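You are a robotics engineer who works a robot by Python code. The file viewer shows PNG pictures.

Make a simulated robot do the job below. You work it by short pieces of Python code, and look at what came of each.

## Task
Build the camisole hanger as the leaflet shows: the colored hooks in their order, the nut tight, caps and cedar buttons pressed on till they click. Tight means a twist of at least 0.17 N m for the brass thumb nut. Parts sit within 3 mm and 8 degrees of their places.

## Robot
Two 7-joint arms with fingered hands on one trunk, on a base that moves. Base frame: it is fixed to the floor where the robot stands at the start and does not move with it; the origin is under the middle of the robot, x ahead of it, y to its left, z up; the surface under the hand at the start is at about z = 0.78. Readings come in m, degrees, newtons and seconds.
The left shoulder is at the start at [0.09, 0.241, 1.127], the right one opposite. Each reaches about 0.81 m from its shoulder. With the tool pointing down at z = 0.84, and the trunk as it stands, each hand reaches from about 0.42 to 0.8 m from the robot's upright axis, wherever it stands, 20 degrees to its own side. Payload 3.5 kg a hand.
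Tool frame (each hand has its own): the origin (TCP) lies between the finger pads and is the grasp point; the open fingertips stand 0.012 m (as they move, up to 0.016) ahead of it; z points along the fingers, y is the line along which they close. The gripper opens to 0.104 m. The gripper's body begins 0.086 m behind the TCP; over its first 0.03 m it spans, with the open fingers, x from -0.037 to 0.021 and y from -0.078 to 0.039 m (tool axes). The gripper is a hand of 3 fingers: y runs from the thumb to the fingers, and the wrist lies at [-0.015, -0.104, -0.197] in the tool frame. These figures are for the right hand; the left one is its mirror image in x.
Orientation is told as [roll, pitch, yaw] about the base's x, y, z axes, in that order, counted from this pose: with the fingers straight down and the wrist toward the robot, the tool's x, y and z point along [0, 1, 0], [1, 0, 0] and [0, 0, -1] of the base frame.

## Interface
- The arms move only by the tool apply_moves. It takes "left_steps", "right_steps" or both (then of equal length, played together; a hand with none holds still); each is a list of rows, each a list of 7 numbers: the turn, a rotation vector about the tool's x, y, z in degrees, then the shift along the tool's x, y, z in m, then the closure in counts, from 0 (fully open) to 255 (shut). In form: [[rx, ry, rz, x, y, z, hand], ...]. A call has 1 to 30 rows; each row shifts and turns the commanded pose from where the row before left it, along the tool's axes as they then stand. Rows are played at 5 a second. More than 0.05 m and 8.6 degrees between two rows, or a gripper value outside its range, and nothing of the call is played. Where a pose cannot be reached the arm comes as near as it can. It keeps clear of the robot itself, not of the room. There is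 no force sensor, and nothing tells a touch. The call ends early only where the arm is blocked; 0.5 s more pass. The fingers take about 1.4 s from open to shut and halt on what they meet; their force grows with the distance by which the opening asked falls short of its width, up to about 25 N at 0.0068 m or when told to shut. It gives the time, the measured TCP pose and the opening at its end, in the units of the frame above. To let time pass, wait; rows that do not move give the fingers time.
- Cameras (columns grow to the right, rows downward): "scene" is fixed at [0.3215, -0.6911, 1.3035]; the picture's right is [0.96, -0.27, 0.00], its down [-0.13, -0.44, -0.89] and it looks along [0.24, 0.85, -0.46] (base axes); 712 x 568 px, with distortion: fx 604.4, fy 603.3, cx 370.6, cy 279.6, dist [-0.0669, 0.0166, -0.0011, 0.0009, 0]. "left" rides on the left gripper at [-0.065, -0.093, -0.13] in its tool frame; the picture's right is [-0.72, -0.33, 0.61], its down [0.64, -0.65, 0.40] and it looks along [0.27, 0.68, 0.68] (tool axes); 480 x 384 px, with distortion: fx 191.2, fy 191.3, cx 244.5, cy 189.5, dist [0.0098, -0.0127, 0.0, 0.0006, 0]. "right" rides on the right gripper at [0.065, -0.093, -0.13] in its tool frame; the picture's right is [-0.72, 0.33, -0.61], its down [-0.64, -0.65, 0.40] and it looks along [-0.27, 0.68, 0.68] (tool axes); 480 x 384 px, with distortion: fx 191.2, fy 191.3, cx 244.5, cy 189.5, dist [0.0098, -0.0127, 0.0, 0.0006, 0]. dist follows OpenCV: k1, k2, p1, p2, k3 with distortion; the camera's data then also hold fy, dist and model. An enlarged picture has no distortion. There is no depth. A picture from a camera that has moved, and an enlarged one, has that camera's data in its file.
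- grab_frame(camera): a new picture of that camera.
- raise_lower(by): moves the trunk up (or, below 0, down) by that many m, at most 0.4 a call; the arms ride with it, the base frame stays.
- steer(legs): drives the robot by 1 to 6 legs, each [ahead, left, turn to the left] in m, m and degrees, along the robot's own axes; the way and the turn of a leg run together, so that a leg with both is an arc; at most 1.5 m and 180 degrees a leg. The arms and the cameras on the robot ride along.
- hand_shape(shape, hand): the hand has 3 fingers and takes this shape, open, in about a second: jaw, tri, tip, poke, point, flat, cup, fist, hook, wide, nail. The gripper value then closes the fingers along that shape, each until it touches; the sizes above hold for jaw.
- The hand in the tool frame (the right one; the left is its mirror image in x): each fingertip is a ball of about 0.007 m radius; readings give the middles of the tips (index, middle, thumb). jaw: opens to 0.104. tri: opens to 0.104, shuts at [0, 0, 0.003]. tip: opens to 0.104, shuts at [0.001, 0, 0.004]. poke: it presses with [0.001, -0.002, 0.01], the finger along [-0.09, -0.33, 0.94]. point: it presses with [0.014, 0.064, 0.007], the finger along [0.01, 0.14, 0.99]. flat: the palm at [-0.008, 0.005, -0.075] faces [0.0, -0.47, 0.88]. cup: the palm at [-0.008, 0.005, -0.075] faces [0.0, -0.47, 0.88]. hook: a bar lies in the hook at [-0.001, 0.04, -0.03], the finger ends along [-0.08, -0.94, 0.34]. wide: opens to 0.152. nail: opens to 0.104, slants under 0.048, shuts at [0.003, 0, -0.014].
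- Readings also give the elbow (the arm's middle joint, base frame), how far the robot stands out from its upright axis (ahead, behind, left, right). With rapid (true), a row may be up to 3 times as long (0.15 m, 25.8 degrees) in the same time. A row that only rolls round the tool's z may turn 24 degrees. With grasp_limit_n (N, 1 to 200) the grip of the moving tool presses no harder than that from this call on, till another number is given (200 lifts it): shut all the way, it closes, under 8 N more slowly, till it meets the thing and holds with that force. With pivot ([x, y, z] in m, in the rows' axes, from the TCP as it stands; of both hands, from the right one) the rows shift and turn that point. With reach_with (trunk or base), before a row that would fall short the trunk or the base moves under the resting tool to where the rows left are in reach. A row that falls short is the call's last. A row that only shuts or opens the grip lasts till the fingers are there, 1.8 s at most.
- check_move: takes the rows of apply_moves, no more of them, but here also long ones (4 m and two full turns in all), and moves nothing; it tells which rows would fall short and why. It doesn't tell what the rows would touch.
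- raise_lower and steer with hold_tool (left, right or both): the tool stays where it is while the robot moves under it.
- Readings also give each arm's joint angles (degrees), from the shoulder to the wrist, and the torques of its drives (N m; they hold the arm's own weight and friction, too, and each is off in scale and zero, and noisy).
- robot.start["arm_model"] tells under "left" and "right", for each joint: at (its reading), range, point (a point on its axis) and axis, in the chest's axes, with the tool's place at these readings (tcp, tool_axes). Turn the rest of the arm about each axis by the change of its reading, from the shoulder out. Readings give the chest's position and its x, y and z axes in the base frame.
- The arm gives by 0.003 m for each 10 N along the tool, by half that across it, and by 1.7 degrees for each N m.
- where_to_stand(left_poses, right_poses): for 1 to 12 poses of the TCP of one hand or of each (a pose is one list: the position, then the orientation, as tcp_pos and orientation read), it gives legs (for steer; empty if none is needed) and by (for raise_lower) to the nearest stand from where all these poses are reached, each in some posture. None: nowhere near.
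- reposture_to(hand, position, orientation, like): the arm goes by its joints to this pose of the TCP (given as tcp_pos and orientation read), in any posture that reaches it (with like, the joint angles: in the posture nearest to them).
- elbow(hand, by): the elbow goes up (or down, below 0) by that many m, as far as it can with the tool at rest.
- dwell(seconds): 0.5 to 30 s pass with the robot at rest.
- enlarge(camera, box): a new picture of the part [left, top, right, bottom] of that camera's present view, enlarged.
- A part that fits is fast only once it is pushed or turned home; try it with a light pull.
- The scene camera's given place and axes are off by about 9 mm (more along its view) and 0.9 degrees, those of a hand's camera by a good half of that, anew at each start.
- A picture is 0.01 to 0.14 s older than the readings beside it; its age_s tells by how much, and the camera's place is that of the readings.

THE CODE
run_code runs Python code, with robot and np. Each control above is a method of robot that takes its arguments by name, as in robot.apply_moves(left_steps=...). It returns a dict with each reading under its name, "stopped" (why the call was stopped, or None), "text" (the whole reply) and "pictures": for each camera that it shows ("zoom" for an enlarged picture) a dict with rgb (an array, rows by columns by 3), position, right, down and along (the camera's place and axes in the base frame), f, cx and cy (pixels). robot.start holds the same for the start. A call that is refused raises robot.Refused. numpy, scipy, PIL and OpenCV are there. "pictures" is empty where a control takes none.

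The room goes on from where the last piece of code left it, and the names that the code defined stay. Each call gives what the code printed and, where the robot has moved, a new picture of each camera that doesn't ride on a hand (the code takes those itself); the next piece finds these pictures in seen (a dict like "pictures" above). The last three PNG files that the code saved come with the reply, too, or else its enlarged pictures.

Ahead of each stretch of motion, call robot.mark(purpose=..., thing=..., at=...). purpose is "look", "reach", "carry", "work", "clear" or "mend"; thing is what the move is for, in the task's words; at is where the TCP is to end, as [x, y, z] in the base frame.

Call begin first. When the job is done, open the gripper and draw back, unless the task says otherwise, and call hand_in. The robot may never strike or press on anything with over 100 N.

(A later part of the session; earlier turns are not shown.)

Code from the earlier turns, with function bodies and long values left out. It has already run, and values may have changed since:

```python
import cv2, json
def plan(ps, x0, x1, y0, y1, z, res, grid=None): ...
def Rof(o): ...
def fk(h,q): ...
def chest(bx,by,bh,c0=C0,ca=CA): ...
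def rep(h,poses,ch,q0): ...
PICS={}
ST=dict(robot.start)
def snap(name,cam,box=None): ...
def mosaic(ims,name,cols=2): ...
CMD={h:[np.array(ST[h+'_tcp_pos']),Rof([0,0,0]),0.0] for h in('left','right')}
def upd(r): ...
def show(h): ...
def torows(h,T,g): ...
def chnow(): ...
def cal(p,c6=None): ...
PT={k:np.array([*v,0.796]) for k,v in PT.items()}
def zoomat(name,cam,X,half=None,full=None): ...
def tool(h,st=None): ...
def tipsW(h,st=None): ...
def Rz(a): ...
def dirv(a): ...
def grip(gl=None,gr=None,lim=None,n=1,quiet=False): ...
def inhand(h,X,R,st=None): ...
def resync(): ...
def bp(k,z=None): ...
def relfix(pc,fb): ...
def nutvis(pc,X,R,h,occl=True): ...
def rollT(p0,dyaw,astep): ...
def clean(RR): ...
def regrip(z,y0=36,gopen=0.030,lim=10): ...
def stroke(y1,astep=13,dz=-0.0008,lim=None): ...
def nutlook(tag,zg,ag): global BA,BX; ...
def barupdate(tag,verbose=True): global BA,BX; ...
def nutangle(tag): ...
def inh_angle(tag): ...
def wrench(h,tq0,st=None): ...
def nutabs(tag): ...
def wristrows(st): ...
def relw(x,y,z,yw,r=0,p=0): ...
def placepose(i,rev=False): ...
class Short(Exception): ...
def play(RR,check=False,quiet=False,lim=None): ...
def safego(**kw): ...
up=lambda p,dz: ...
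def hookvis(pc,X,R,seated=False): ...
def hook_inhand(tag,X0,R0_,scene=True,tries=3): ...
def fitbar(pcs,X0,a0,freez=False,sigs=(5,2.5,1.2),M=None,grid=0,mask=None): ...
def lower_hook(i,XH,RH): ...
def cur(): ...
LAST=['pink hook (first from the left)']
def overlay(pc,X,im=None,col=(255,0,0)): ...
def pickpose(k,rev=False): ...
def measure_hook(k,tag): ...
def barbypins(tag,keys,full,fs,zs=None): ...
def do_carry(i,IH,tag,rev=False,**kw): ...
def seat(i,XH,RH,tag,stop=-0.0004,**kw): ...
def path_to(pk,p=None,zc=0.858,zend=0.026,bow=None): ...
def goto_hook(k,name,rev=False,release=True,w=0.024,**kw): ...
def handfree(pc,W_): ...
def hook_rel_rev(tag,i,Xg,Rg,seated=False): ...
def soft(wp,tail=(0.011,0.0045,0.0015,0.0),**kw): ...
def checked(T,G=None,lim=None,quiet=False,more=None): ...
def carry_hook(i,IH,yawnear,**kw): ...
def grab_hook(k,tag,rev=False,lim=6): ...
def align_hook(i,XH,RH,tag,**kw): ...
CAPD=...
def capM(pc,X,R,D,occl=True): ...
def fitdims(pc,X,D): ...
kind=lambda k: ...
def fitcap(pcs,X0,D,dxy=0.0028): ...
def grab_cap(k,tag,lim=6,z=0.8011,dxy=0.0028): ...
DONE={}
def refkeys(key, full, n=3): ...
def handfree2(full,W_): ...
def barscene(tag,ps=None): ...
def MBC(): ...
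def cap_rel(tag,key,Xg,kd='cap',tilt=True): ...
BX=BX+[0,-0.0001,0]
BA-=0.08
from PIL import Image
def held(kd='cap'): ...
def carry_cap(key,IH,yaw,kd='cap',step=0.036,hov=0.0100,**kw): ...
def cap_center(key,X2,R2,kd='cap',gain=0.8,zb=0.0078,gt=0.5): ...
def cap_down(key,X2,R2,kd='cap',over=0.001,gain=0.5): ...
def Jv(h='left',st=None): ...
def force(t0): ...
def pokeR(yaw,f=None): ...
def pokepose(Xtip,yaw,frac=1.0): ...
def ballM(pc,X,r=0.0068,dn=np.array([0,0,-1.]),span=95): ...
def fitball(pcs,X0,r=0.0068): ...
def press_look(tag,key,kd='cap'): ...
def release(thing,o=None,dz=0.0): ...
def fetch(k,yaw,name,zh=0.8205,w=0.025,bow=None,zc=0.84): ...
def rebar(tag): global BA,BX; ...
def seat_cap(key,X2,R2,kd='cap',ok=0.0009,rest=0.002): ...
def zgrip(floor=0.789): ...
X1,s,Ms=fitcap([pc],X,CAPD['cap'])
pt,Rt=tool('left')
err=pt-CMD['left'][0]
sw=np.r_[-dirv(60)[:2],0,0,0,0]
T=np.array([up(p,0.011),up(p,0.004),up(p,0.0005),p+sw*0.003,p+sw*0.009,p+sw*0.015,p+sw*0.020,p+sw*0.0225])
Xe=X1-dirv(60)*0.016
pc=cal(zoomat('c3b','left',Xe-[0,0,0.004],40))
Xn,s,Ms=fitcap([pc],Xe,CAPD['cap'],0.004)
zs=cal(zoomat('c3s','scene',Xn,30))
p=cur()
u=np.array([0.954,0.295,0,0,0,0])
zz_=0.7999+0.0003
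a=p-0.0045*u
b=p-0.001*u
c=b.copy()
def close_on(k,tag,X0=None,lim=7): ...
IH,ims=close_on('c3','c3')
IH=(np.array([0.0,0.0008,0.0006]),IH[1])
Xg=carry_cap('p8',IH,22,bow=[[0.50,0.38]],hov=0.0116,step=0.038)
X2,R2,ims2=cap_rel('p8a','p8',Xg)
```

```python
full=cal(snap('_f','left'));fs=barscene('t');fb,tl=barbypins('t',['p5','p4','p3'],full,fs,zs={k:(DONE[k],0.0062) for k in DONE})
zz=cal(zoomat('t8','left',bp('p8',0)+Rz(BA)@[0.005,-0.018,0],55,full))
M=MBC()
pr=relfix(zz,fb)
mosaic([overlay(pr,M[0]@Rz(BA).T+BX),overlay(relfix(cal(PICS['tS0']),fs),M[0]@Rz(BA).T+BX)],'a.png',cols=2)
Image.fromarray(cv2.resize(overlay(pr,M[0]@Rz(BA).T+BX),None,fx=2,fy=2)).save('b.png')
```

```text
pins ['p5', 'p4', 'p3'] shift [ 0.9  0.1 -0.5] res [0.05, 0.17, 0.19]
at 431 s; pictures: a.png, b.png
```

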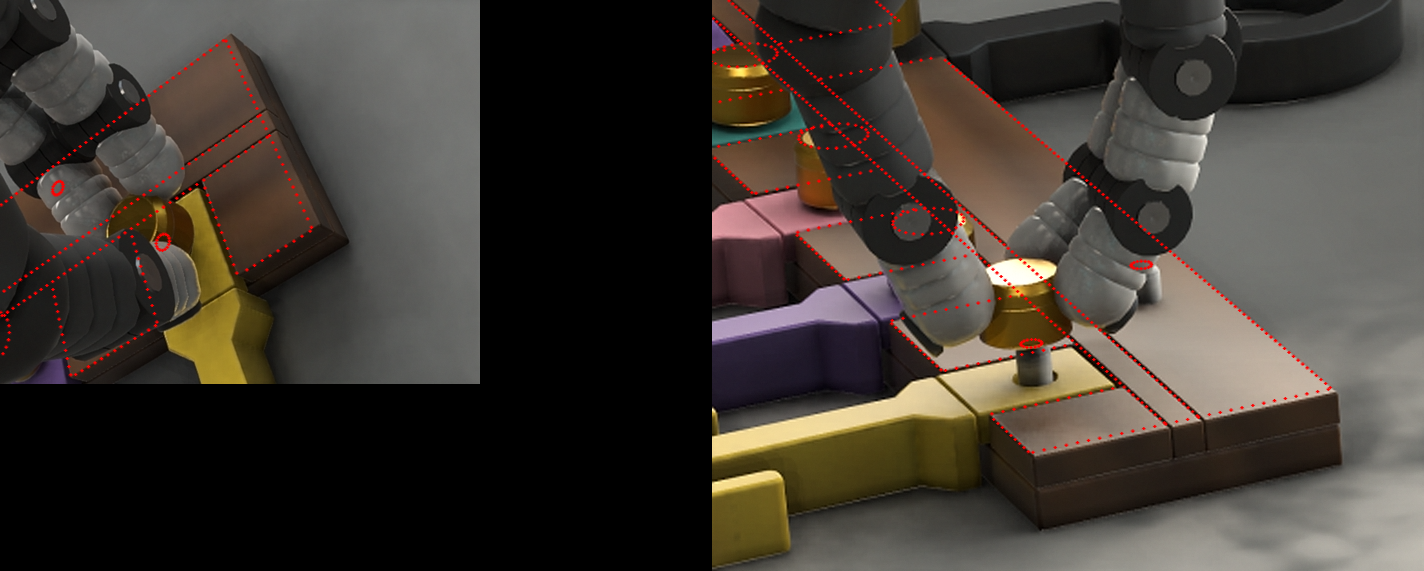

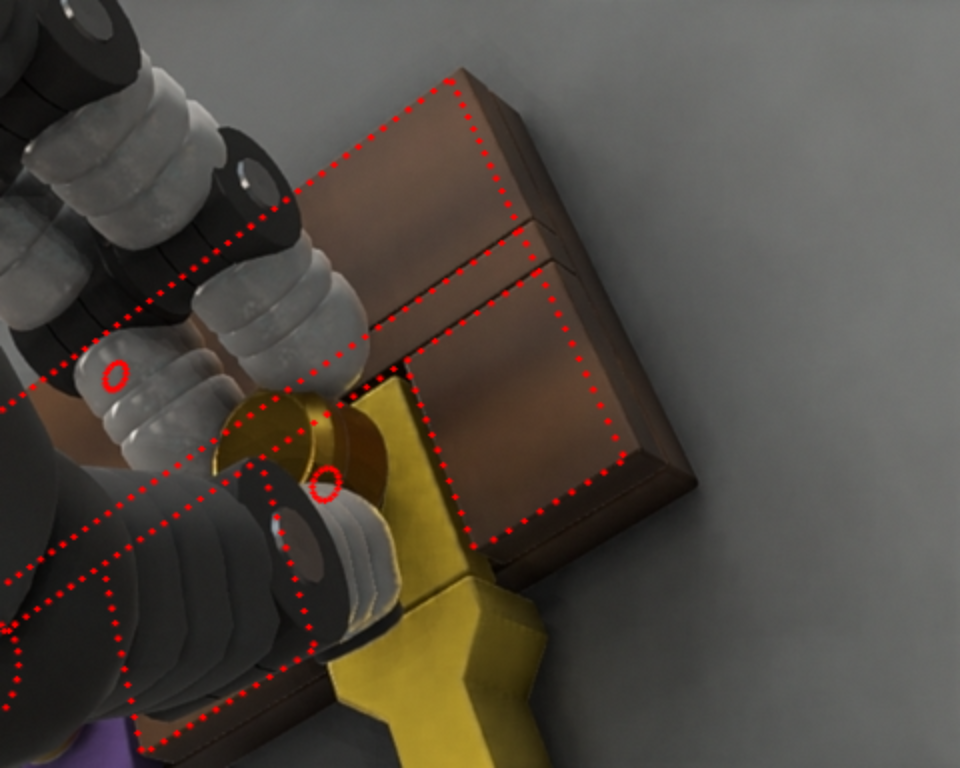

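```python
X2,R2=seat_cap('p8',X2,R2,ok=0.0011)
```

```text
bar by scene [-0.2  0.8  0. ] -0.02 2.35
pins ['p5', 'p4', 'p3'] shift [ 1.7 -0.7 -1.1] res [0.24, 0.21, 0.41]
top to pin (b,a,z) mm [-0.5  0.1 16.9] bottom [-0.2 -0.   6.4] tilt [-0.2 -1.6] 2.79
left t=433.0 [0.4019 0.5387 0.8073] [-0.1, 0.1, 21.8] w 0.007 | minus cmd mm [-0.5 -1.8 -2.6] cmd ori [ 0.  0. 22.] 
   q [71.4, 109.8, -95.0, 115.6, 42.8, -30.7, 65.5] elbow [0.0672, 0.5349, 1.1638] 
   tips [[-0.01, 0.0111, 0.0045], [0.0081, 0.0107, 0.0041], [0.0005, -0.0124, 0.0032]] tq [1.76, 6.64, 4.77, -1.23, -0.31, 0.31, 0.02]
bar by scene [-0.   0.6  0. ] 0.07 2.31
pins ['p5', 'p4', 'p3'] shift [ 1.4  1.  -0.2] res [0.19, 0.17, 0.34]
top to pin (b,a,z) mm [-0.9 -0.8 13.7] bottom [-0.7 -0.9  3.2] tilt [-0.5 -1.5] 3.26
at 433 s; pictures: scene, a.png
```

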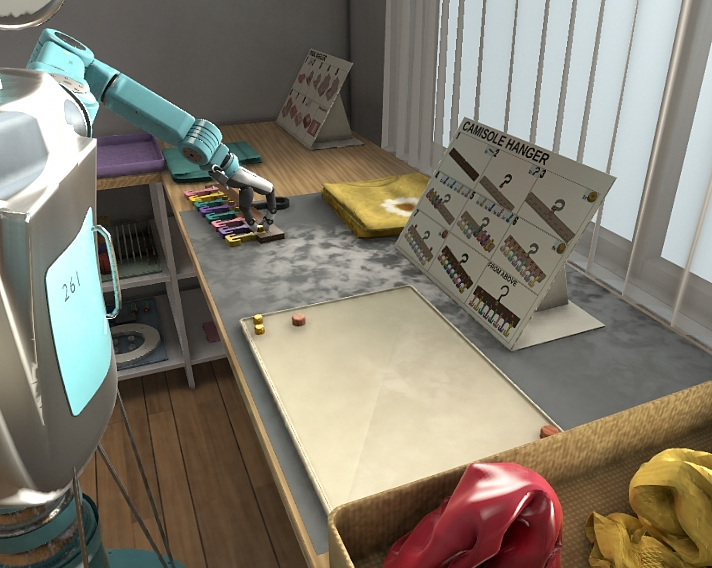

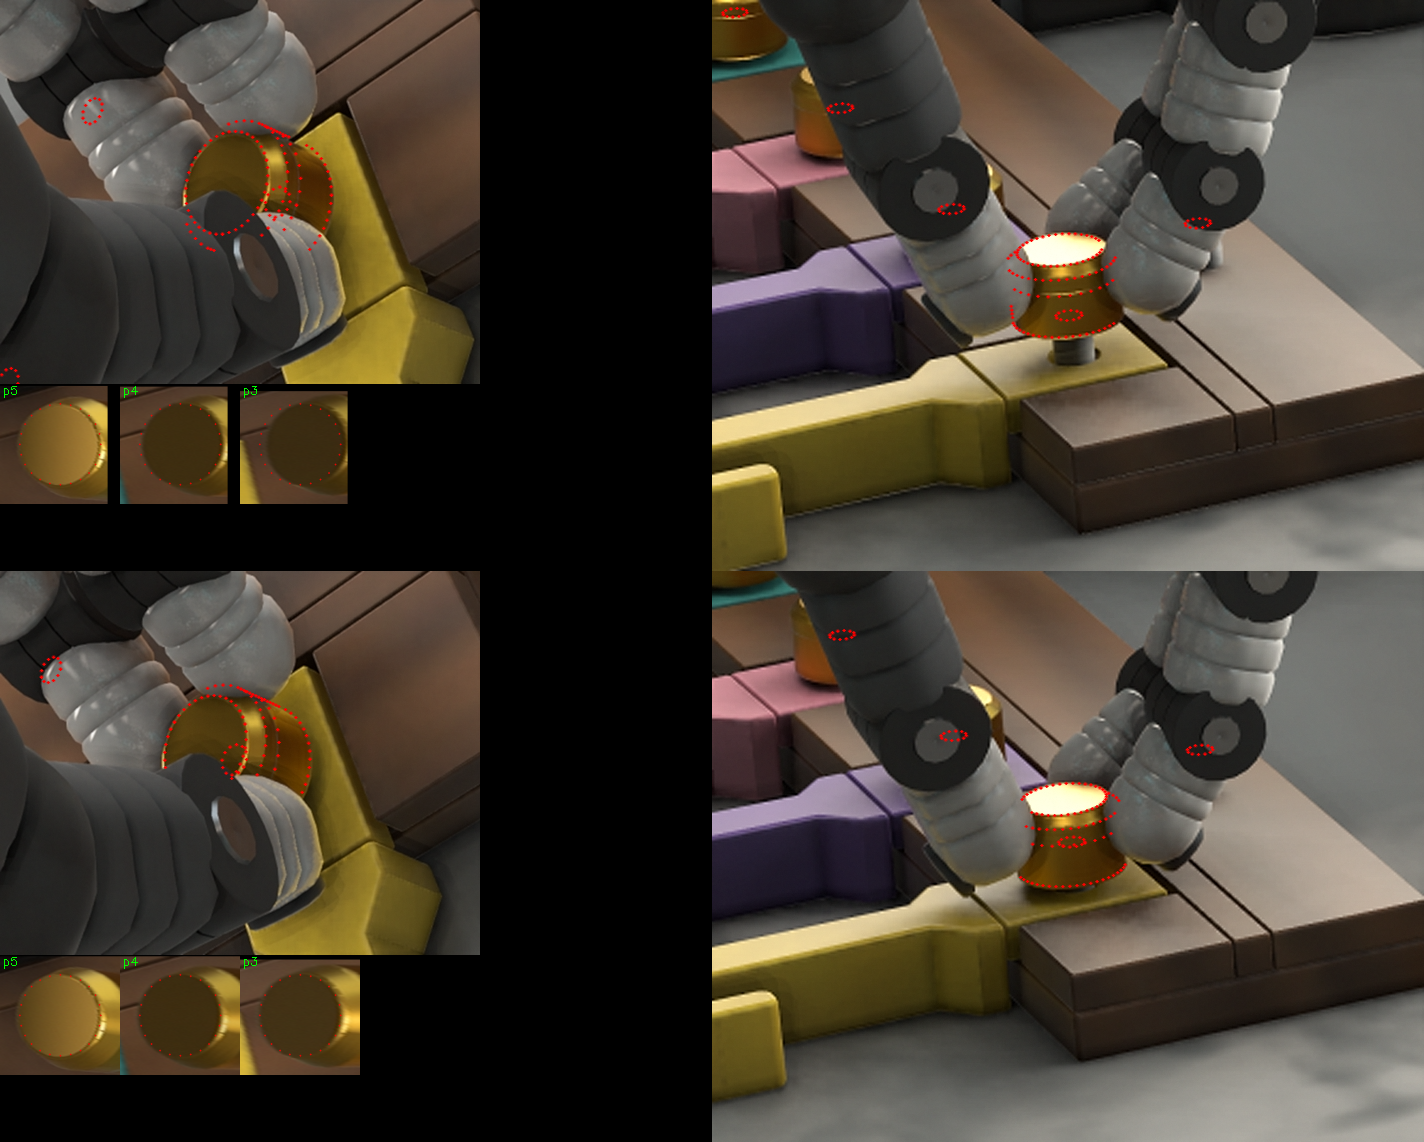

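```python
DONE['p8']=0.0125
X=(PT['c1']+PT['c2'])/2;zs=cal(zoomat('c12s','scene',X+[0.01,0,-0.008],36))
pv=plan([zs],X[0]-0.03,X[0]+0.05,X[1]-0.05,X[1]+0.05,0.7915,0.00016,grid=0.01)
for k in('c1','c2'): cv2.circle(pv,(int((X[1]+0.05-PT[k][1])/0.00016),int((X[0]+0.05-PT[k][0])/0.00016)),50,(0,255,0),1)
mosaic([pv,zs['rgb']],'a.png',cols=2)
q0=ST['left_joint angles']
for base in [(-0.06,0.12,-4.7),(-0.08,0.16,-4.7),(-0.04,0.18,-4.7)]:
    ch=chest(*base);print('BASE',base)
    rep('left',[[0.45,0.40,0.84,0,0,0],[*PT['c2'][:2],0.80,0,0,-69.5],[*PT['c1'][:2],0.80,0,0,-30],[*PT['b1'][:2],0.80,0,0,0],[0.45,0.45,0.84,0,0,10],[*bp('p1')[:2],0.807,0,0,30],pokepose(bp('p1',0.02),35),pokepose(bp('p5',0.02),35),pokepose(bp('p8',0.02),35)],ch,q0)
```

```text
BASE (-0.06, 0.12, -4.7)
[0.45 0.4  0.84 0.   0.   0.  ] [ 59.  74. -62. 126.  41. -66.  63.] err 0.000 marg 18 [0.16 0.63 1.06]
[  0.361   0.139   0.8     0.      0.    -69.5  ] [ 64.  41. -74. 121.  54. -59.  12.] err 0.000 marg 23 [0.26 0.51 0.98]
[  0.361   0.171   0.8     0.      0.    -30.   ] [ 61.  41. -78. 132.  26. -79.  61.] err 0.000 marg 12 [0.26 0.51 0.98]
[0.426 0.153 0.8   0.    0.    0.   ] [ 80.  28. -93. 117.  30. -90.  96.] err 0.000 marg 25 [0.32 0.45 1.02]
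[ 0.45  0.45  0.84  0.    0.   10.  ] [ 67.  80. -72. 124.  41. -64.  70.] err 0.000 marg 20 [0.15 0.64 1.09]
[ 0.311  0.862  0.807  0.     0.    30.   ] [  78.  103. -103.   68.  122.  -23.  -15.] err 0.000 marg 42 [0.03 0.65 1.14]
[  0.307   0.859   0.817  -2.997 -16.87   35.445] [  64.  109. -104.   82.  102.   10.   15.] err 0.000 marg 38 [0.01 0.65 1.17]
[  0.359   0.675   0.817  -2.997 -16.87   35.445] [-12. 121. -47. 120. 160.  49. -14.] err 0.000 marg 4 [0.14 0.62 1.24]
[  0.398   0.536   0.817  -2.997 -16.87   35.445] [-42. 147. -29. 133. 164.  67.  12.] err 0.045 marg 0 [0.28 0.51 1.25]
BASE (-0.08, 0.16, -4.7)
[0.45 0.4  0.84 0.   0.   0.  ] [ 66.  65. -67. 123.  39. -72.  65.] err 0.000 marg 21 [0.18 0.64 1.05]
[  0.361   0.139   0.8     0.      0.    -69.5  ] [ 68.  33. -77. 114.  54. -59.  13.] err 0.000 marg 30 [0.27 0.51 0.99]
[  0.361   0.171   0.8     0.      0.    -30.   ] [ 67.  33. -81. 125.  27. -79.  63.] err 0.000 marg 19 [0.26 0.52 0.98]
[0.426 0.153 0.8   0.    0.    0.   ] [ 82.  20. -94. 107.  33. -88.  95.] err 0.000 marg 27 [0.31 0.45 1.03]
[ 0.45  0.45  0.84  0.    0.   10.  ] [ 73.  71. -76. 122.  40. -70.  74.] err 0.000 marg 22 [0.16 0.66 1.07]
[ 0.311  0.862  0.807  0.     0.    30.   ] [ 58. 104. -88.  79. 105. -17.   8.] err 0.000 marg 43 [0.02 0.69 1.16]
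[  0.307   0.859   0.817  -2.997 -16.87   35.445] [  93.  114. -116.   92.   17.  -11.   87.] err 0.000 marg 31 [-0.04  0.69  1.13]
[  0.359   0.675   0.817  -2.997 -16.87   35.445] [ 58. 104. -89. 125.   0. -50. 118.] err 0.000 marg 19 [0.02 0.69 1.16]
[  0.398   0.536   0.817  -2.997 -16.87   35.445] [ 38.  80. -60. 134.   6. -82. 108.] err 0.000 marg 10 [0.1  0.68 1.07]
BASE (-0.04, 0.18, -4.7)
[0.45 0.4  0.84 0.   0.   0.  ] [ 64.  65. -69. 132.  36. -77.  72.] err 0.000 marg 12 [0.22 0.66 1.05]
[  0.361   0.139   0.8     0.      0.    -69.5  ] [ 68.  30. -81. 119.  47. -62.  23.] err 0.000 marg 25 [0.31 0.52 0.98]
[  0.361   0.171   0.8     0.      0.    -30.   ] [ 68.  29. -87. 129.  24. -85.  71.] err 0.000 marg 15 [0.31 0.51 0.98]
[0.426 0.153 0.8   0.    0.    0.   ] [  85.   15. -100.  112.   35.  -92.  105.] err 0.000 marg 23 [0.36 0.44 1.04]
[ 0.45  0.45  0.84  0.    0.   10.  ] [ 74.  73. -80. 132.  36. -75.  81.] err 0.000 marg 12 [0.2  0.68 1.08]
[ 0.311  0.862  0.807  0.     0.    30.   ] [ 25. 113. -76.  90.  49.   3.  77.] err 0.000 marg 34 [0.08 0.7  1.22]
[  0.307   0.859   0.817  -2.997 -16.87   35.445] [  93.  122. -117.  100.    8.  -12.   93.] err 0.000 marg 25 [-0.04  0.69  1.13]
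[  0.359   0.675   0.817  -2.997 -16.87   35.445] [ 58. 108. -95. 133.  -7. -55. 123.] err 0.000 marg 11 [0.05 0.71 1.17]
[  0.398   0.536   0.817  -2.997 -16.87   35.445] [ 34.  81. -62. 142.   1. -89. 112.] err 0.000 marg 2 [0.13 0.7  1.07]
at 433 s; pictures: a.png
```

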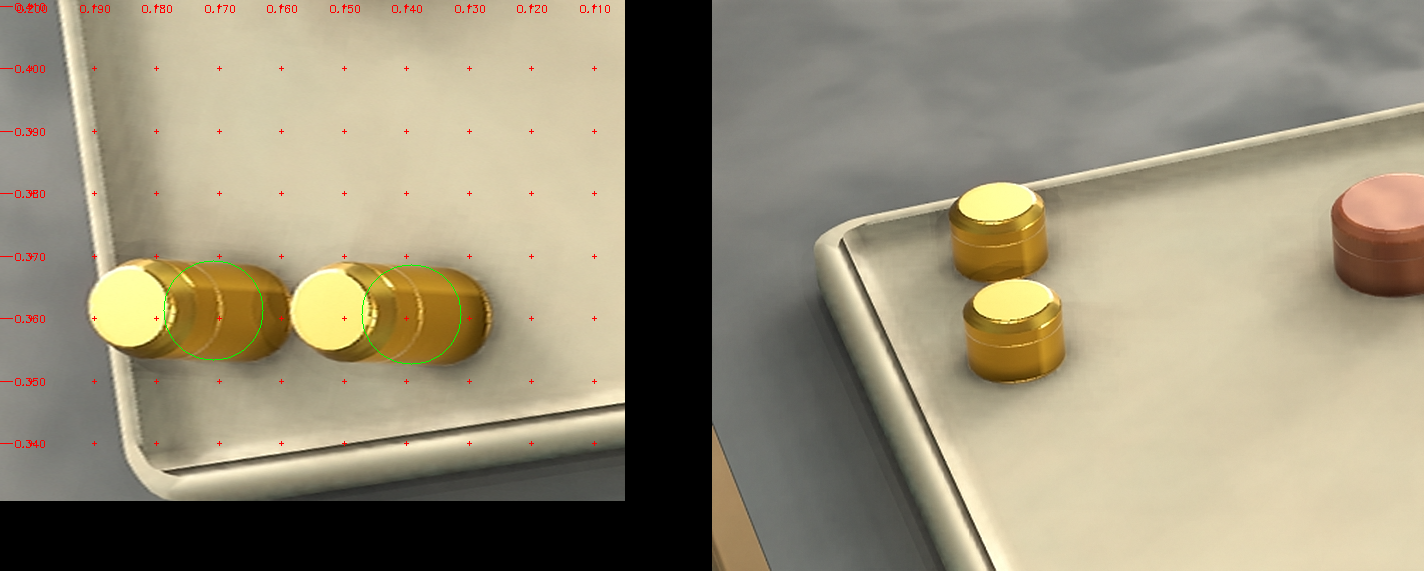

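```python
q=np.array(ST['left_joint angles'],float);x,Rt,Pj,Aj=fk('left',q);ch=chnow()
SH=np.linalg.lstsq(np.vstack([np.eye(3)-np.outer(a,a) for a in Aj[:3]]),np.concatenate([(np.eye(3)-np.outer(a,a))@p for a,p in zip(Aj[:3],Pj[:3])]),rcond=None)[0]
WR=np.array([0.015,-0.104,-0.197])
def dsw(P,ch): P=np.array(P,float);return np.linalg.norm(P[:3]+Rof(P[3:])@WR-(ch[0]+ch[1]@SH))
print('now',dsw(cur(),ch),q[3],'c7',dsw([*PT['c7'][:2],0.8,0,0,-30],ch),'mat cap',dsw([0.44,0.369,0.813,0,0,25],ch))
for base in [(-0.06,0.12,-4.7),(-0.08,0.10,-4.7),(-0.09,0.12,-4.7),(-0.10,0.08,-4.7)]:
    ch=chest(*base);print('BASE',base)
    print(' picks',np.round([dsw([*PT[k][:2],z,0,0,y],ch) for k,y in(('c2',-50),('c1',-20),('b1',0)) for z in(0.8,0.84)],3),'place',np.round([dsw([*bp(k)[:2],0.807,0,0,35],ch) for k in('p1','p2','q1')],3))
    for y in(35,15,0): print(' poke',y,np.round([dsw(pokepose(bp(k,0.02),y),ch) for k in('p1','p2','p4','p5','p6','p7','p8','q1')],3))
```

```text
now 0.3593524158383271 115.6 c7 0.5734712363287392 mat cap 0.2785447567734083
BASE (-0.06, 0.12, -4.7)
 picks [0.312 0.298 0.287 0.271 0.354 0.341] place [0.507 0.47  0.507]
 poke 35 [0.477 0.439 0.369 0.339 0.314 0.294 0.281 0.474]
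 poke 15 [0.524 0.484 0.409 0.375 0.344 0.317 0.296 0.518]
 poke 0 [0.565 0.524 0.446 0.411 0.378 0.348 0.323 0.558]
BASE (-0.08, 0.1, -4.7)
 picks [0.322 0.308 0.294 0.278 0.36  0.347] place [0.532 0.496 0.532]
 poke 35 [0.501 0.463 0.394 0.364 0.338 0.318 0.304 0.498]
 poke 15 [0.547 0.507 0.433 0.399 0.369 0.342 0.321 0.542]
 poke 0 [0.587 0.547 0.471 0.435 0.403 0.373 0.348 0.582]
BASE (-0.09, 0.12, -4.7)
 picks [0.337 0.324 0.31  0.295 0.377 0.365] place [0.518 0.483 0.519]
 poke 35 [0.485 0.449 0.383 0.355 0.332 0.314 0.303 0.484]
 poke 15 [0.531 0.492 0.42  0.388 0.359 0.335 0.316 0.527]
 poke 0 [0.571 0.531 0.457 0.423 0.392 0.364 0.342 0.566]
BASE (-0.1, 0.08, -4.7)
 picks [0.333 0.32  0.304 0.289 0.368 0.356] place [0.557 0.522 0.558]
 poke 35 [0.525 0.487 0.419 0.39  0.364 0.343 0.328 0.523]
 poke 15 [0.571 0.531 0.458 0.425 0.394 0.368 0.346 0.566]
 poke 0 [0.611 0.571 0.495 0.46  0.428 0.399 0.374 0.606]
at 433 s; pictures: none, as the robot has not moved
```

```python
release('brass cap (eighth hook)',dz=-0.0012)
p=cur();play({'left':torows('left',np.array([up(p,0.012),up(p,0.018)]),None)},quiet=True)
def drive_to(x,y,hold=None):
    bx,by,bh=ST['robot x, y, heading'];d=Rz(-bh)@[x-bx,y-by,0]
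    kw={'hold_tool':hold} if hold else {}
    r=upd(robot.steer(legs=[[float(d[0]),float(d[1]),0.0]],**kw));resync();print(r.get('stopped'),ST['robot x, y, heading']);show('left')
robot.mark(purpose='reach',thing='brass cap (second hook)',at=[*map(float,PT['c2'])])
drive_to(-0.09,0.11,'left')
rebar('rb3')
z=cal(zoomat('z','scene',bp('p6',0.006),36));Image.fromarray(z['rgb']).save('a.png')
```

```text
None [-0.0868, 0.1113, -4.9]
left t=439.4 [0.4014 0.5408 0.8396] [0.0, 0.0, 21.9] w 0.02 | minus cmd mm [0. 0. 0.] cmd ori [ 0.   0.  21.9] 
   q [72.5, 92.1, -81.2, 120.3, 43.3, -56.2, 73.3] elbow [0.0652, 0.643, 1.1258] 
   tips [[-0.0087, 0.0167, 0.0045], [0.0076, 0.0181, 0.0041], [0.0005, -0.0174, 0.0026]] tq [5.5, 5.47, 5.78, -0.07, -0.49, 0.21, 0.02]
bar [0.3 0.7 0. ] -0.06 2.94
at 439 s; pictures: scene, a.png
```

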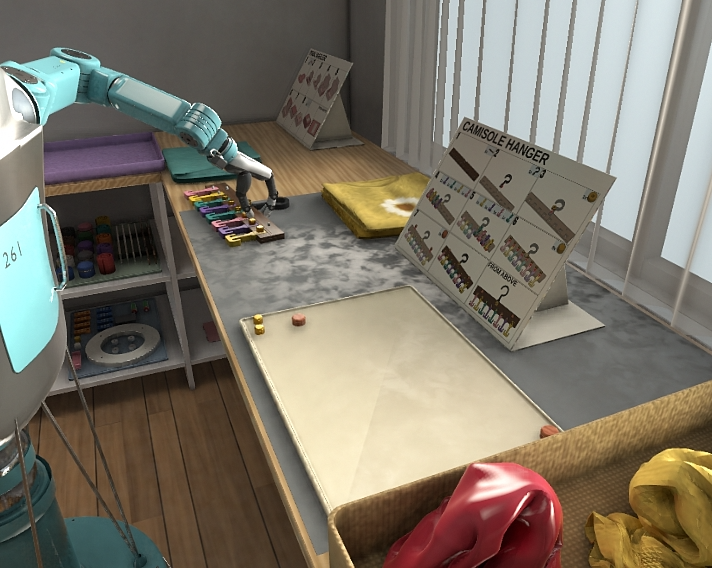

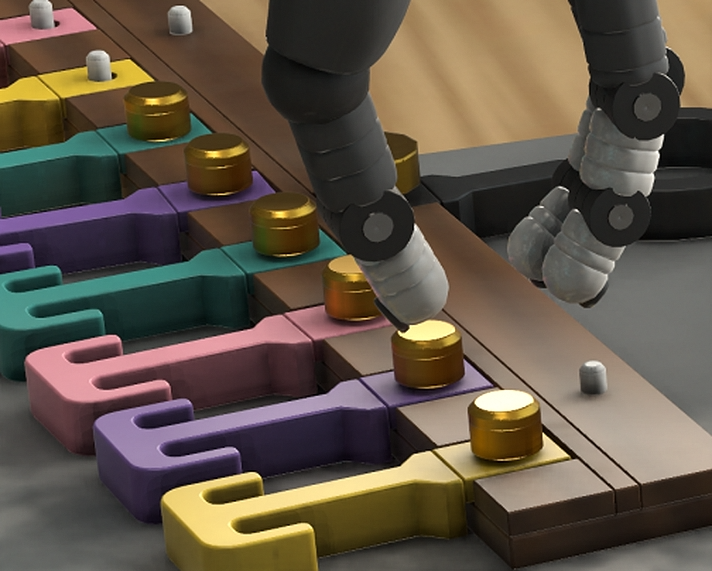

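```python
fetch('c2',-50,'brass cap (second hook)',bow=[[0.41,0.35]],w=0.022)
def roomview(k,tag,z=0.7915):
    full=cal(snap(tag+'full','left'));X=PT[k];D=CAPD[kind(k)];zz=cal(zoomat(tag+'z','left',X+[0.0,0,-0.008],60,full))
    pc=cal(zoomat(tag+'a','left',X-[0,0,0.004],34));X1,s,Ms=fitcap([pc],X,D,0.005);print('seen',np.round((X1-X)*1000,1),round(s,2))
    pv2=plan([zz],X[0]-0.04,X[0]+0.04,X[1]-0.04,X[1]+0.04,z,0.00016,grid=0.01)
    for t in tipsW('left'): cv2.circle(pv2,(int((X[1]+0.04-t[1])/0.00016),int((X[0]+0.04-t[0])/0.00016)),36,(0,255,0),1)
    mosaic([pv2,overlay(pc,Ms[0][0]+X1)],'a.png',cols=2);return X1
X1=roomview('c2','c2')
```

```text
left t=442.5 [0.3608 0.1387 0.8196] [-0.1, 0.0, -49.9] w 0.0217 | minus cmd mm [ 0.8 -1.2 -0.9] cmd ori [  0.   0. -50.] 
   q [76.5, 42.3, -86.1, 123.7, 43.8, -60.3, 42.6] elbow [0.258, 0.5049, 1.0318] 
   tips [[-0.0089, 0.0178, 0.0046], [0.0076, 0.0181, 0.0041], [-0.0004, -0.0195, 0.0023]] tq [9.72, 0.79, 5.22, 1.2, -0.32, 0.47, 0.01]
seen [-0.1  0.2  0. ] 3.03
at 443 s; pictures: scene, a.png
```

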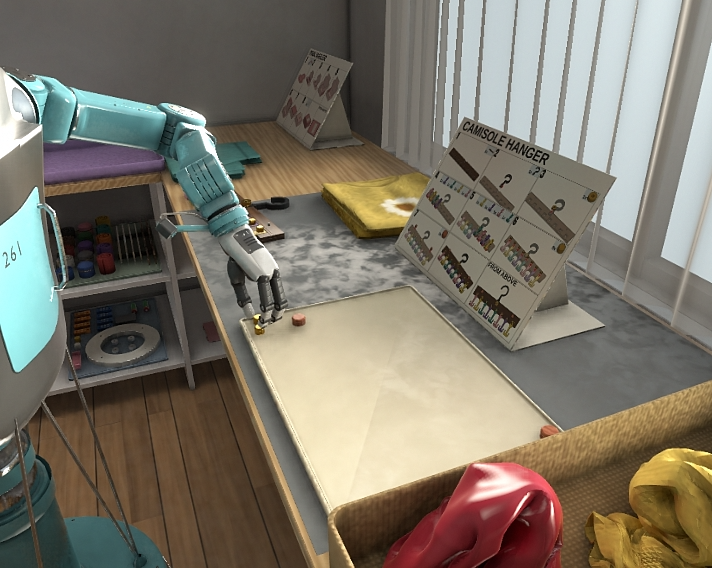

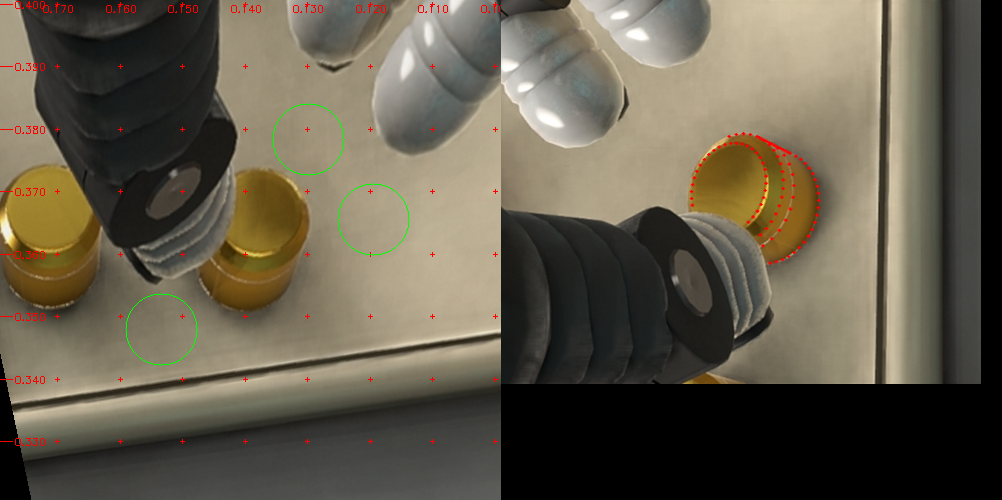

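```python
LAST[0]='brass cap (first hook)'
IH,ims=grab_cap('c2','c2',lim=7,z=zgrip()-0.0003)
print(np.round(tipsW('left'),4))
assert held()
IH=(0.5*IH[0]+0.5*np.array([0.0,0.0005,0.0006]),IH[1])
Xg=carry_cap('p1',IH,32,bow=[[0.42,0.38]],hov=0.0116,step=0.038)
X2,R2,ims2=cap_rel('p1a','p1',Xg)
mosaic(ims2+ims,'a.png',cols=2)
```

```text
c2 seen [-0.2  0.2  0. ] 3.0 track [ 0.8 -1.2 -0.9]
left t=444.5 [0.3586 0.1392 0.8007] [-0.1, 0.1, -49.9] w 0.0062 | minus cmd mm [-0.5 -1.8  0.6] cmd ori [  0.   0. -50.] 
   q [74.1, 42.2, -87.0, 122.3, 41.2, -58.6, 42.4] elbow [0.2519, 0.5009, 1.0227] 
   tips [[-0.0092, 0.0109, 0.0037], [0.0079, 0.0094, 0.0049], [0.0, -0.0151, 0.0043]] tq [8.86, 1.1, 4.02, 0.64, -0.28, 0.32, -0.08]
in hand [ 1.6 -2.   1.2] 2.44
[[0.3586 0.1249 0.797 ]
 [0.3707 0.1371 0.7958]
 [0.3489 0.1508 0.7964]]
left t=450.0 [0.3104 0.8606 0.8188] [0.3, -0.1, 31.8] w 0.0078 | minus cmd mm [-2.4 -1.7  1.1] cmd ori [ 0.  0. 32.] 
   q [76.0, 99.1, -98.2, 62.6, 116.7, -26.2, -9.8] elbow [0.0284, 0.6452, 1.1334] 
   tips [[-0.0086, 0.0101, 0.0035], [0.0094, 0.0101, 0.0039], [0.0007, -0.0134, 0.0033]] tq [1.63, 7.15, 4.44, -2.75, 0.08, 0.69, -0.01]
bar by scene [ 0. -0.  0.] -0.0 3.32
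pins ['q1', 'p2', 'p3'] shift [ 0.1 -0.1  1.3] res [0.07, 0.14, 0.08]
top to pin (b,a,z) mm [-0.2 -0.8 23.4] bottom [-0.5 -0.4 13. ] tilt [1.5 2. ] 3.15
at 450 s; pictures: scene, a.png
```

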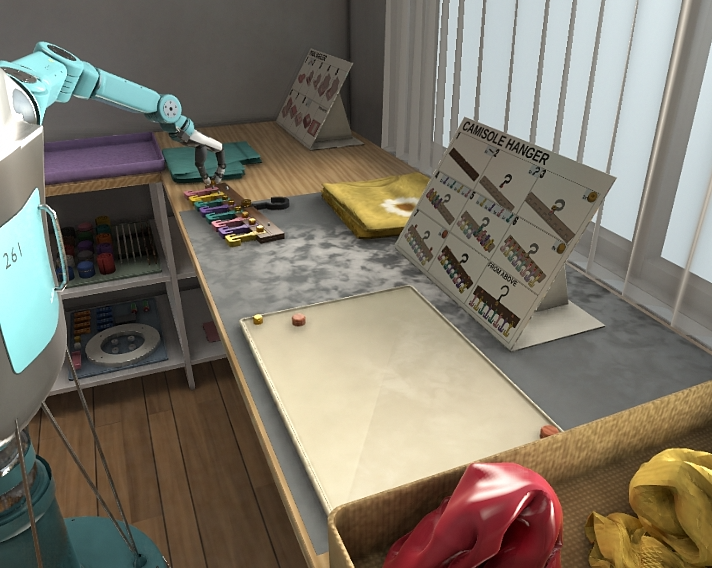

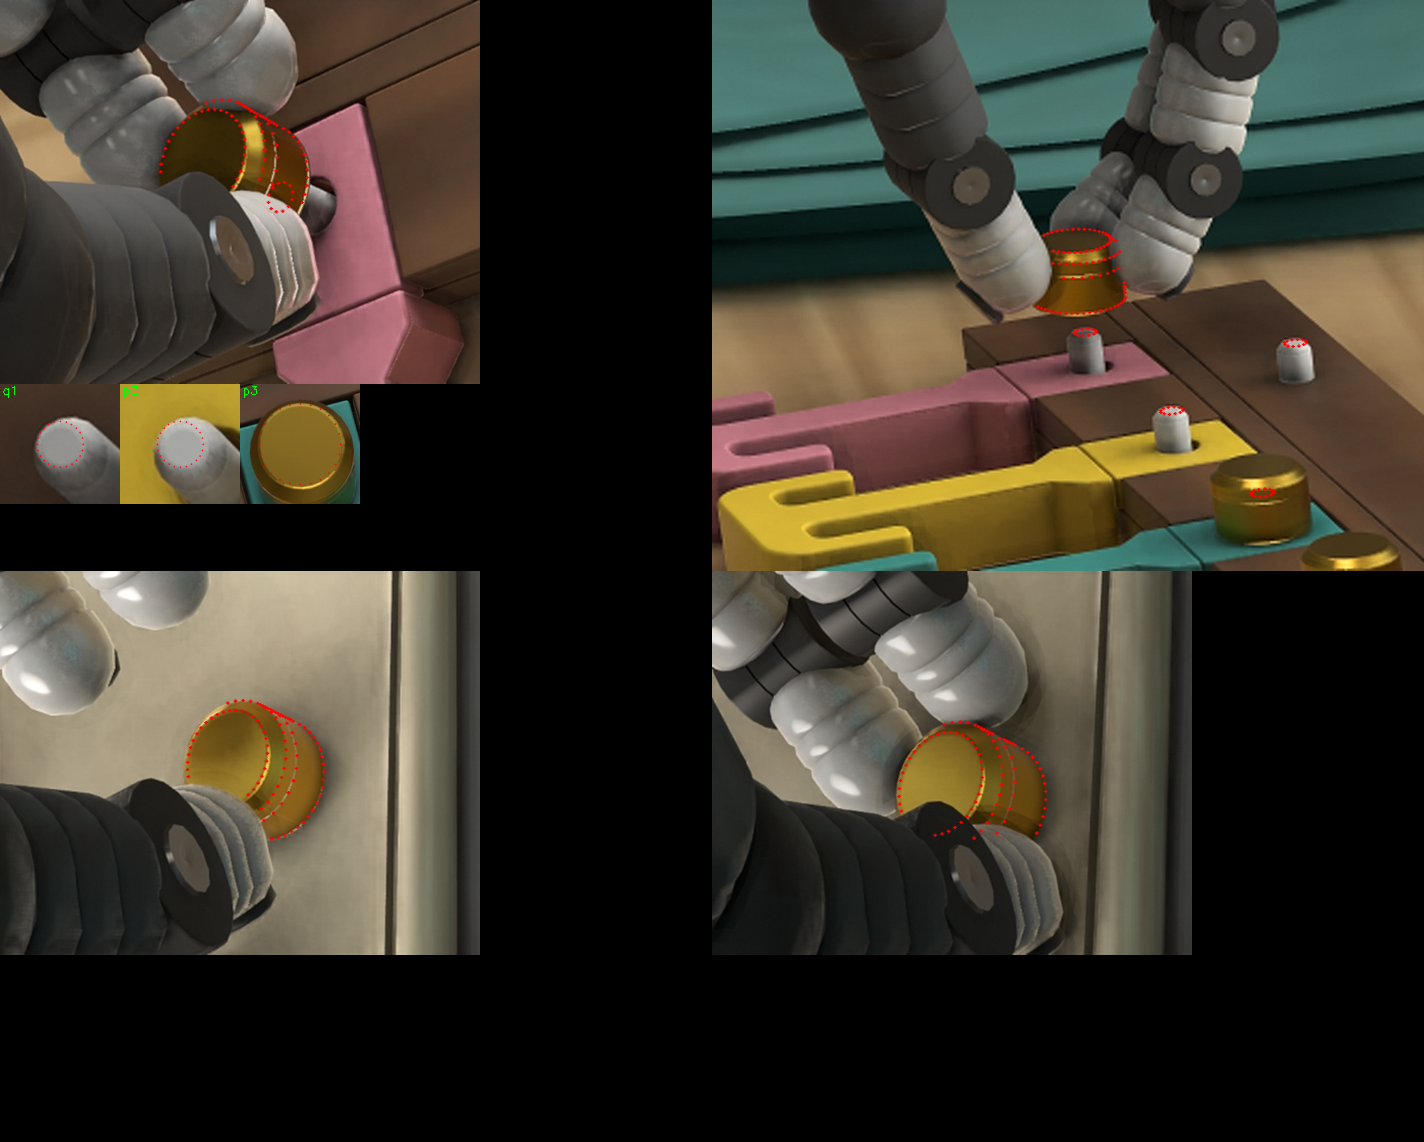

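```python
Xg=cap_center('p1',X2,R2,gain=0.5,zb=0.0085,gt=0)
X2,R2,ims=cap_rel('p1b','p1',Xg)
X2,R2=seat_cap('p1',X2,R2,ok=0.0011)
```

```text
bar by scene [ 0. -0.  0.] -0.0 3.27
pins ['q1', 'p2', 'p3'] shift [-0.8 -1.1 -0.4] res [0.04, 0.13, 0.1]
top to pin (b,a,z) mm [ 0.7  0.3 19. ] bottom [0.4 0.7 8.5] tilt [1.5 2.2] 3.08
left t=451.9 [0.312  0.8621 0.8067] [0.3, -0.2, 31.8] w 0.0078 | minus cmd mm [-0.9 -0.1  0.7] cmd ori [ 0.  0. 32.] 
   q [76.1, 97.8, -100.7, 61.1, 120.3, -24.4, -12.2] elbow [0.0355, 0.6473, 1.1303] 
   tips [[-0.0086, 0.0101, 0.0035], [0.0094, 0.0101, 0.0039], [0.0007, -0.0134, 0.0033]] tq [2.62, 6.43, 3.6, -2.56, 0.08, 0.59, -0.06]
bar by scene [ 0.  -0.1  0. ] 0.0 3.21
pins ['q1', 'p2', 'p3'] shift [ 0.4 -0.3  0.1] res [0.1, 0.12, 0.04]
top to pin (b,a,z) mm [ 0.1 -0.5 12.6] bottom [-0.  -0.3  2.1] tilt [0.7 1. ] 2.61
at 452 s; pictures: scene, a.png
```

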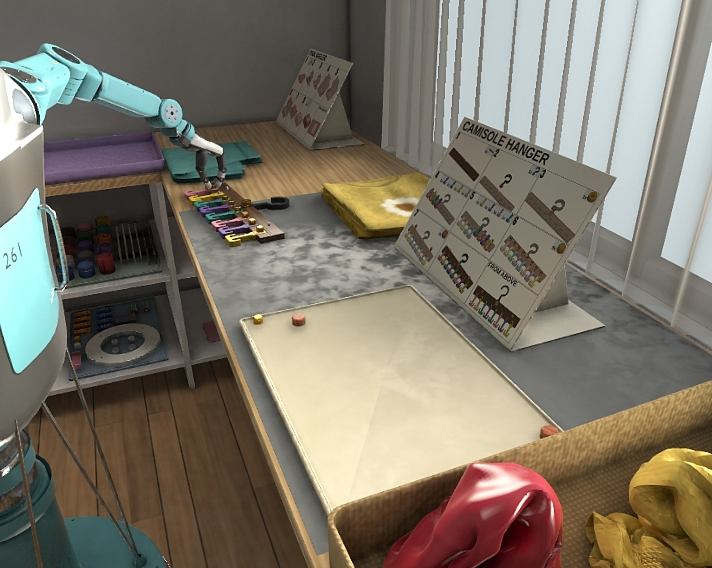

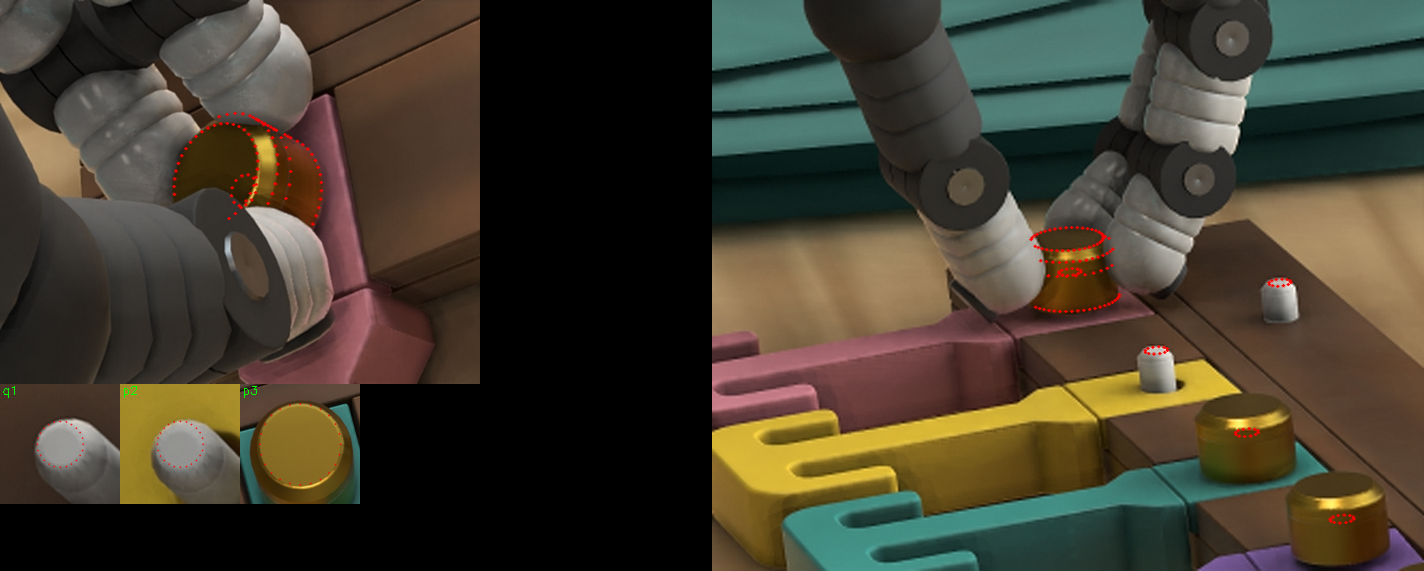

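```python
DONE['p1']=0.0125
release('brass cap (first hook)')
fetch('c1',-22,'brass cap (second hook)',bow=[[0.42,0.40]],w=0.021)
X1=roomview('c1','c1')
```

```text
left t=459.2 [0.3613 0.1702 0.8196] [0.4, 0.0, -21.9] w 0.0195 | minus cmd mm [ 1.1 -1.  -0.9] cmd ori [  0.   0. -22.] 
   q [75.1, 41.7, -87.6, 130.1, 30.1, -79.6, 73.6] elbow [0.2574, 0.5016, 1.0233] 
   tips [[-0.0087, 0.0183, 0.0035], [0.0092, 0.0174, 0.0042], [-0.0001, -0.018, 0.0028]] tq [9.27, 1.78, 4.92, 1.41, -0.59, 0.36, 0.01]
seen [ 0.4 -0.2  0. ] 3.08
at 459 s; pictures: scene, a.png
```

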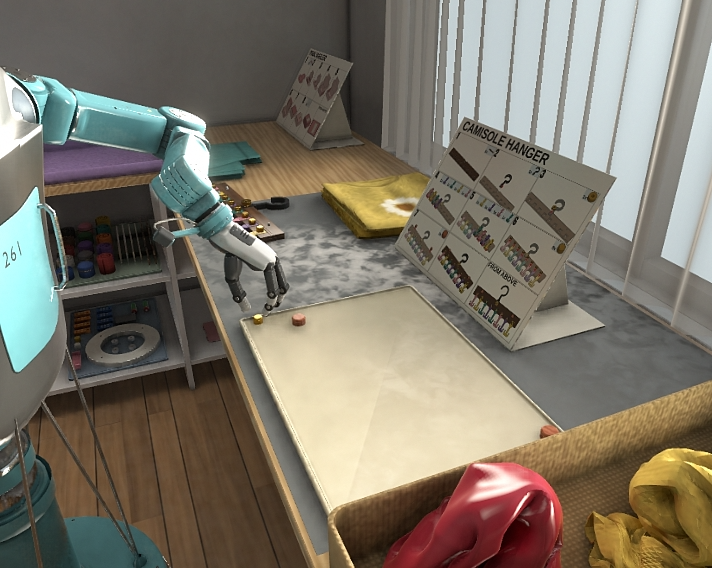

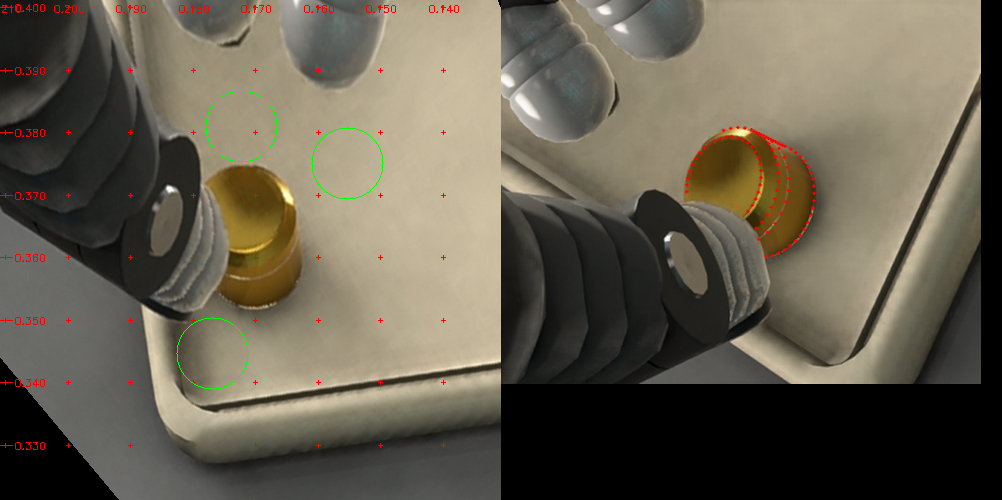

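```python
IH,ims=grab_cap('c1','c1',lim=7,z=zgrip()-0.0003,off=(0.0007,-0.0010))
print(np.round(tipsW('left'),4))
assert held() and IH[0][2]<0.003
IH=(0.5*IH[0]+0.5*np.array([0.0,0.0005,0.0006]),IH[1])
Xg=carry_cap('p2',IH,30,bow=[[0.42,0.40]],hov=0.0105,step=0.038)
X2,R2,ims2=cap_rel('p2a','p2',Xg)
mosaic(ims2+ims,'a.png',cols=2)
```

```text
c1 seen [ 0.4 -0.2  0. ] 2.98 track [ 1.1 -1.  -0.9]
left t=461.5 [0.3612 0.1691 0.8001] [0.4, 0.0, -22.1] w 0.0055 | minus cmd mm [ 0.7 -1.7 -0. ] cmd ori [  0.   0. -22.] 
   q [72.8, 41.3, -88.6, 128.1, 27.2, -77.8, 73.6] elbow [0.2547, 0.4984, 1.0141] 
   tips [[-0.009, 0.0088, 0.0037], [0.0096, 0.0113, 0.0038], [0.0003, -0.013, 0.0039]] tq [8.41, 1.97, 4.09, 0.98, -0.6, 0.27, -0.03]
in hand [1.3 0.1 0.6] 2.12
[[0.366  0.1575 0.7963]
 [0.3753 0.1738 0.7964]
 [0.3493 0.1743 0.7962]]
left t=466.4 [0.3247 0.8147 0.8146] [0.2, -0.5, 30.2] w 0.0044 | minus cmd mm [-0.1 -0.9 -1.7] cmd ori [ 0.  0. 30.] 
   q [68.7, 102.4, -91.8, 76.7, 97.8, -22.2, 11.5] elbow [0.0158, 0.6426, 1.1474] 
   tips [[-0.009, 0.0078, 0.0046], [0.0088, 0.0108, 0.0041], [0.0, -0.0119, 0.0025]] tq [1.5, 8.36, 4.61, -2.36, -0.06, 0.75, 0.02]
bar by scene [ 0.  -0.1  0. ] 0.01 3.05
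pins ['p3', 'p4', 'p5'] shift [-0.5 -0.7  0.8] res [0.16, 0.11, 0.19]
top to pin (b,a,z) mm [ 0.2  0.5 19. ] bottom [0.2 0.2 8.5] tilt [-1.7 -0.3] 2.32
at 466 s; pictures: scene, a.png
```

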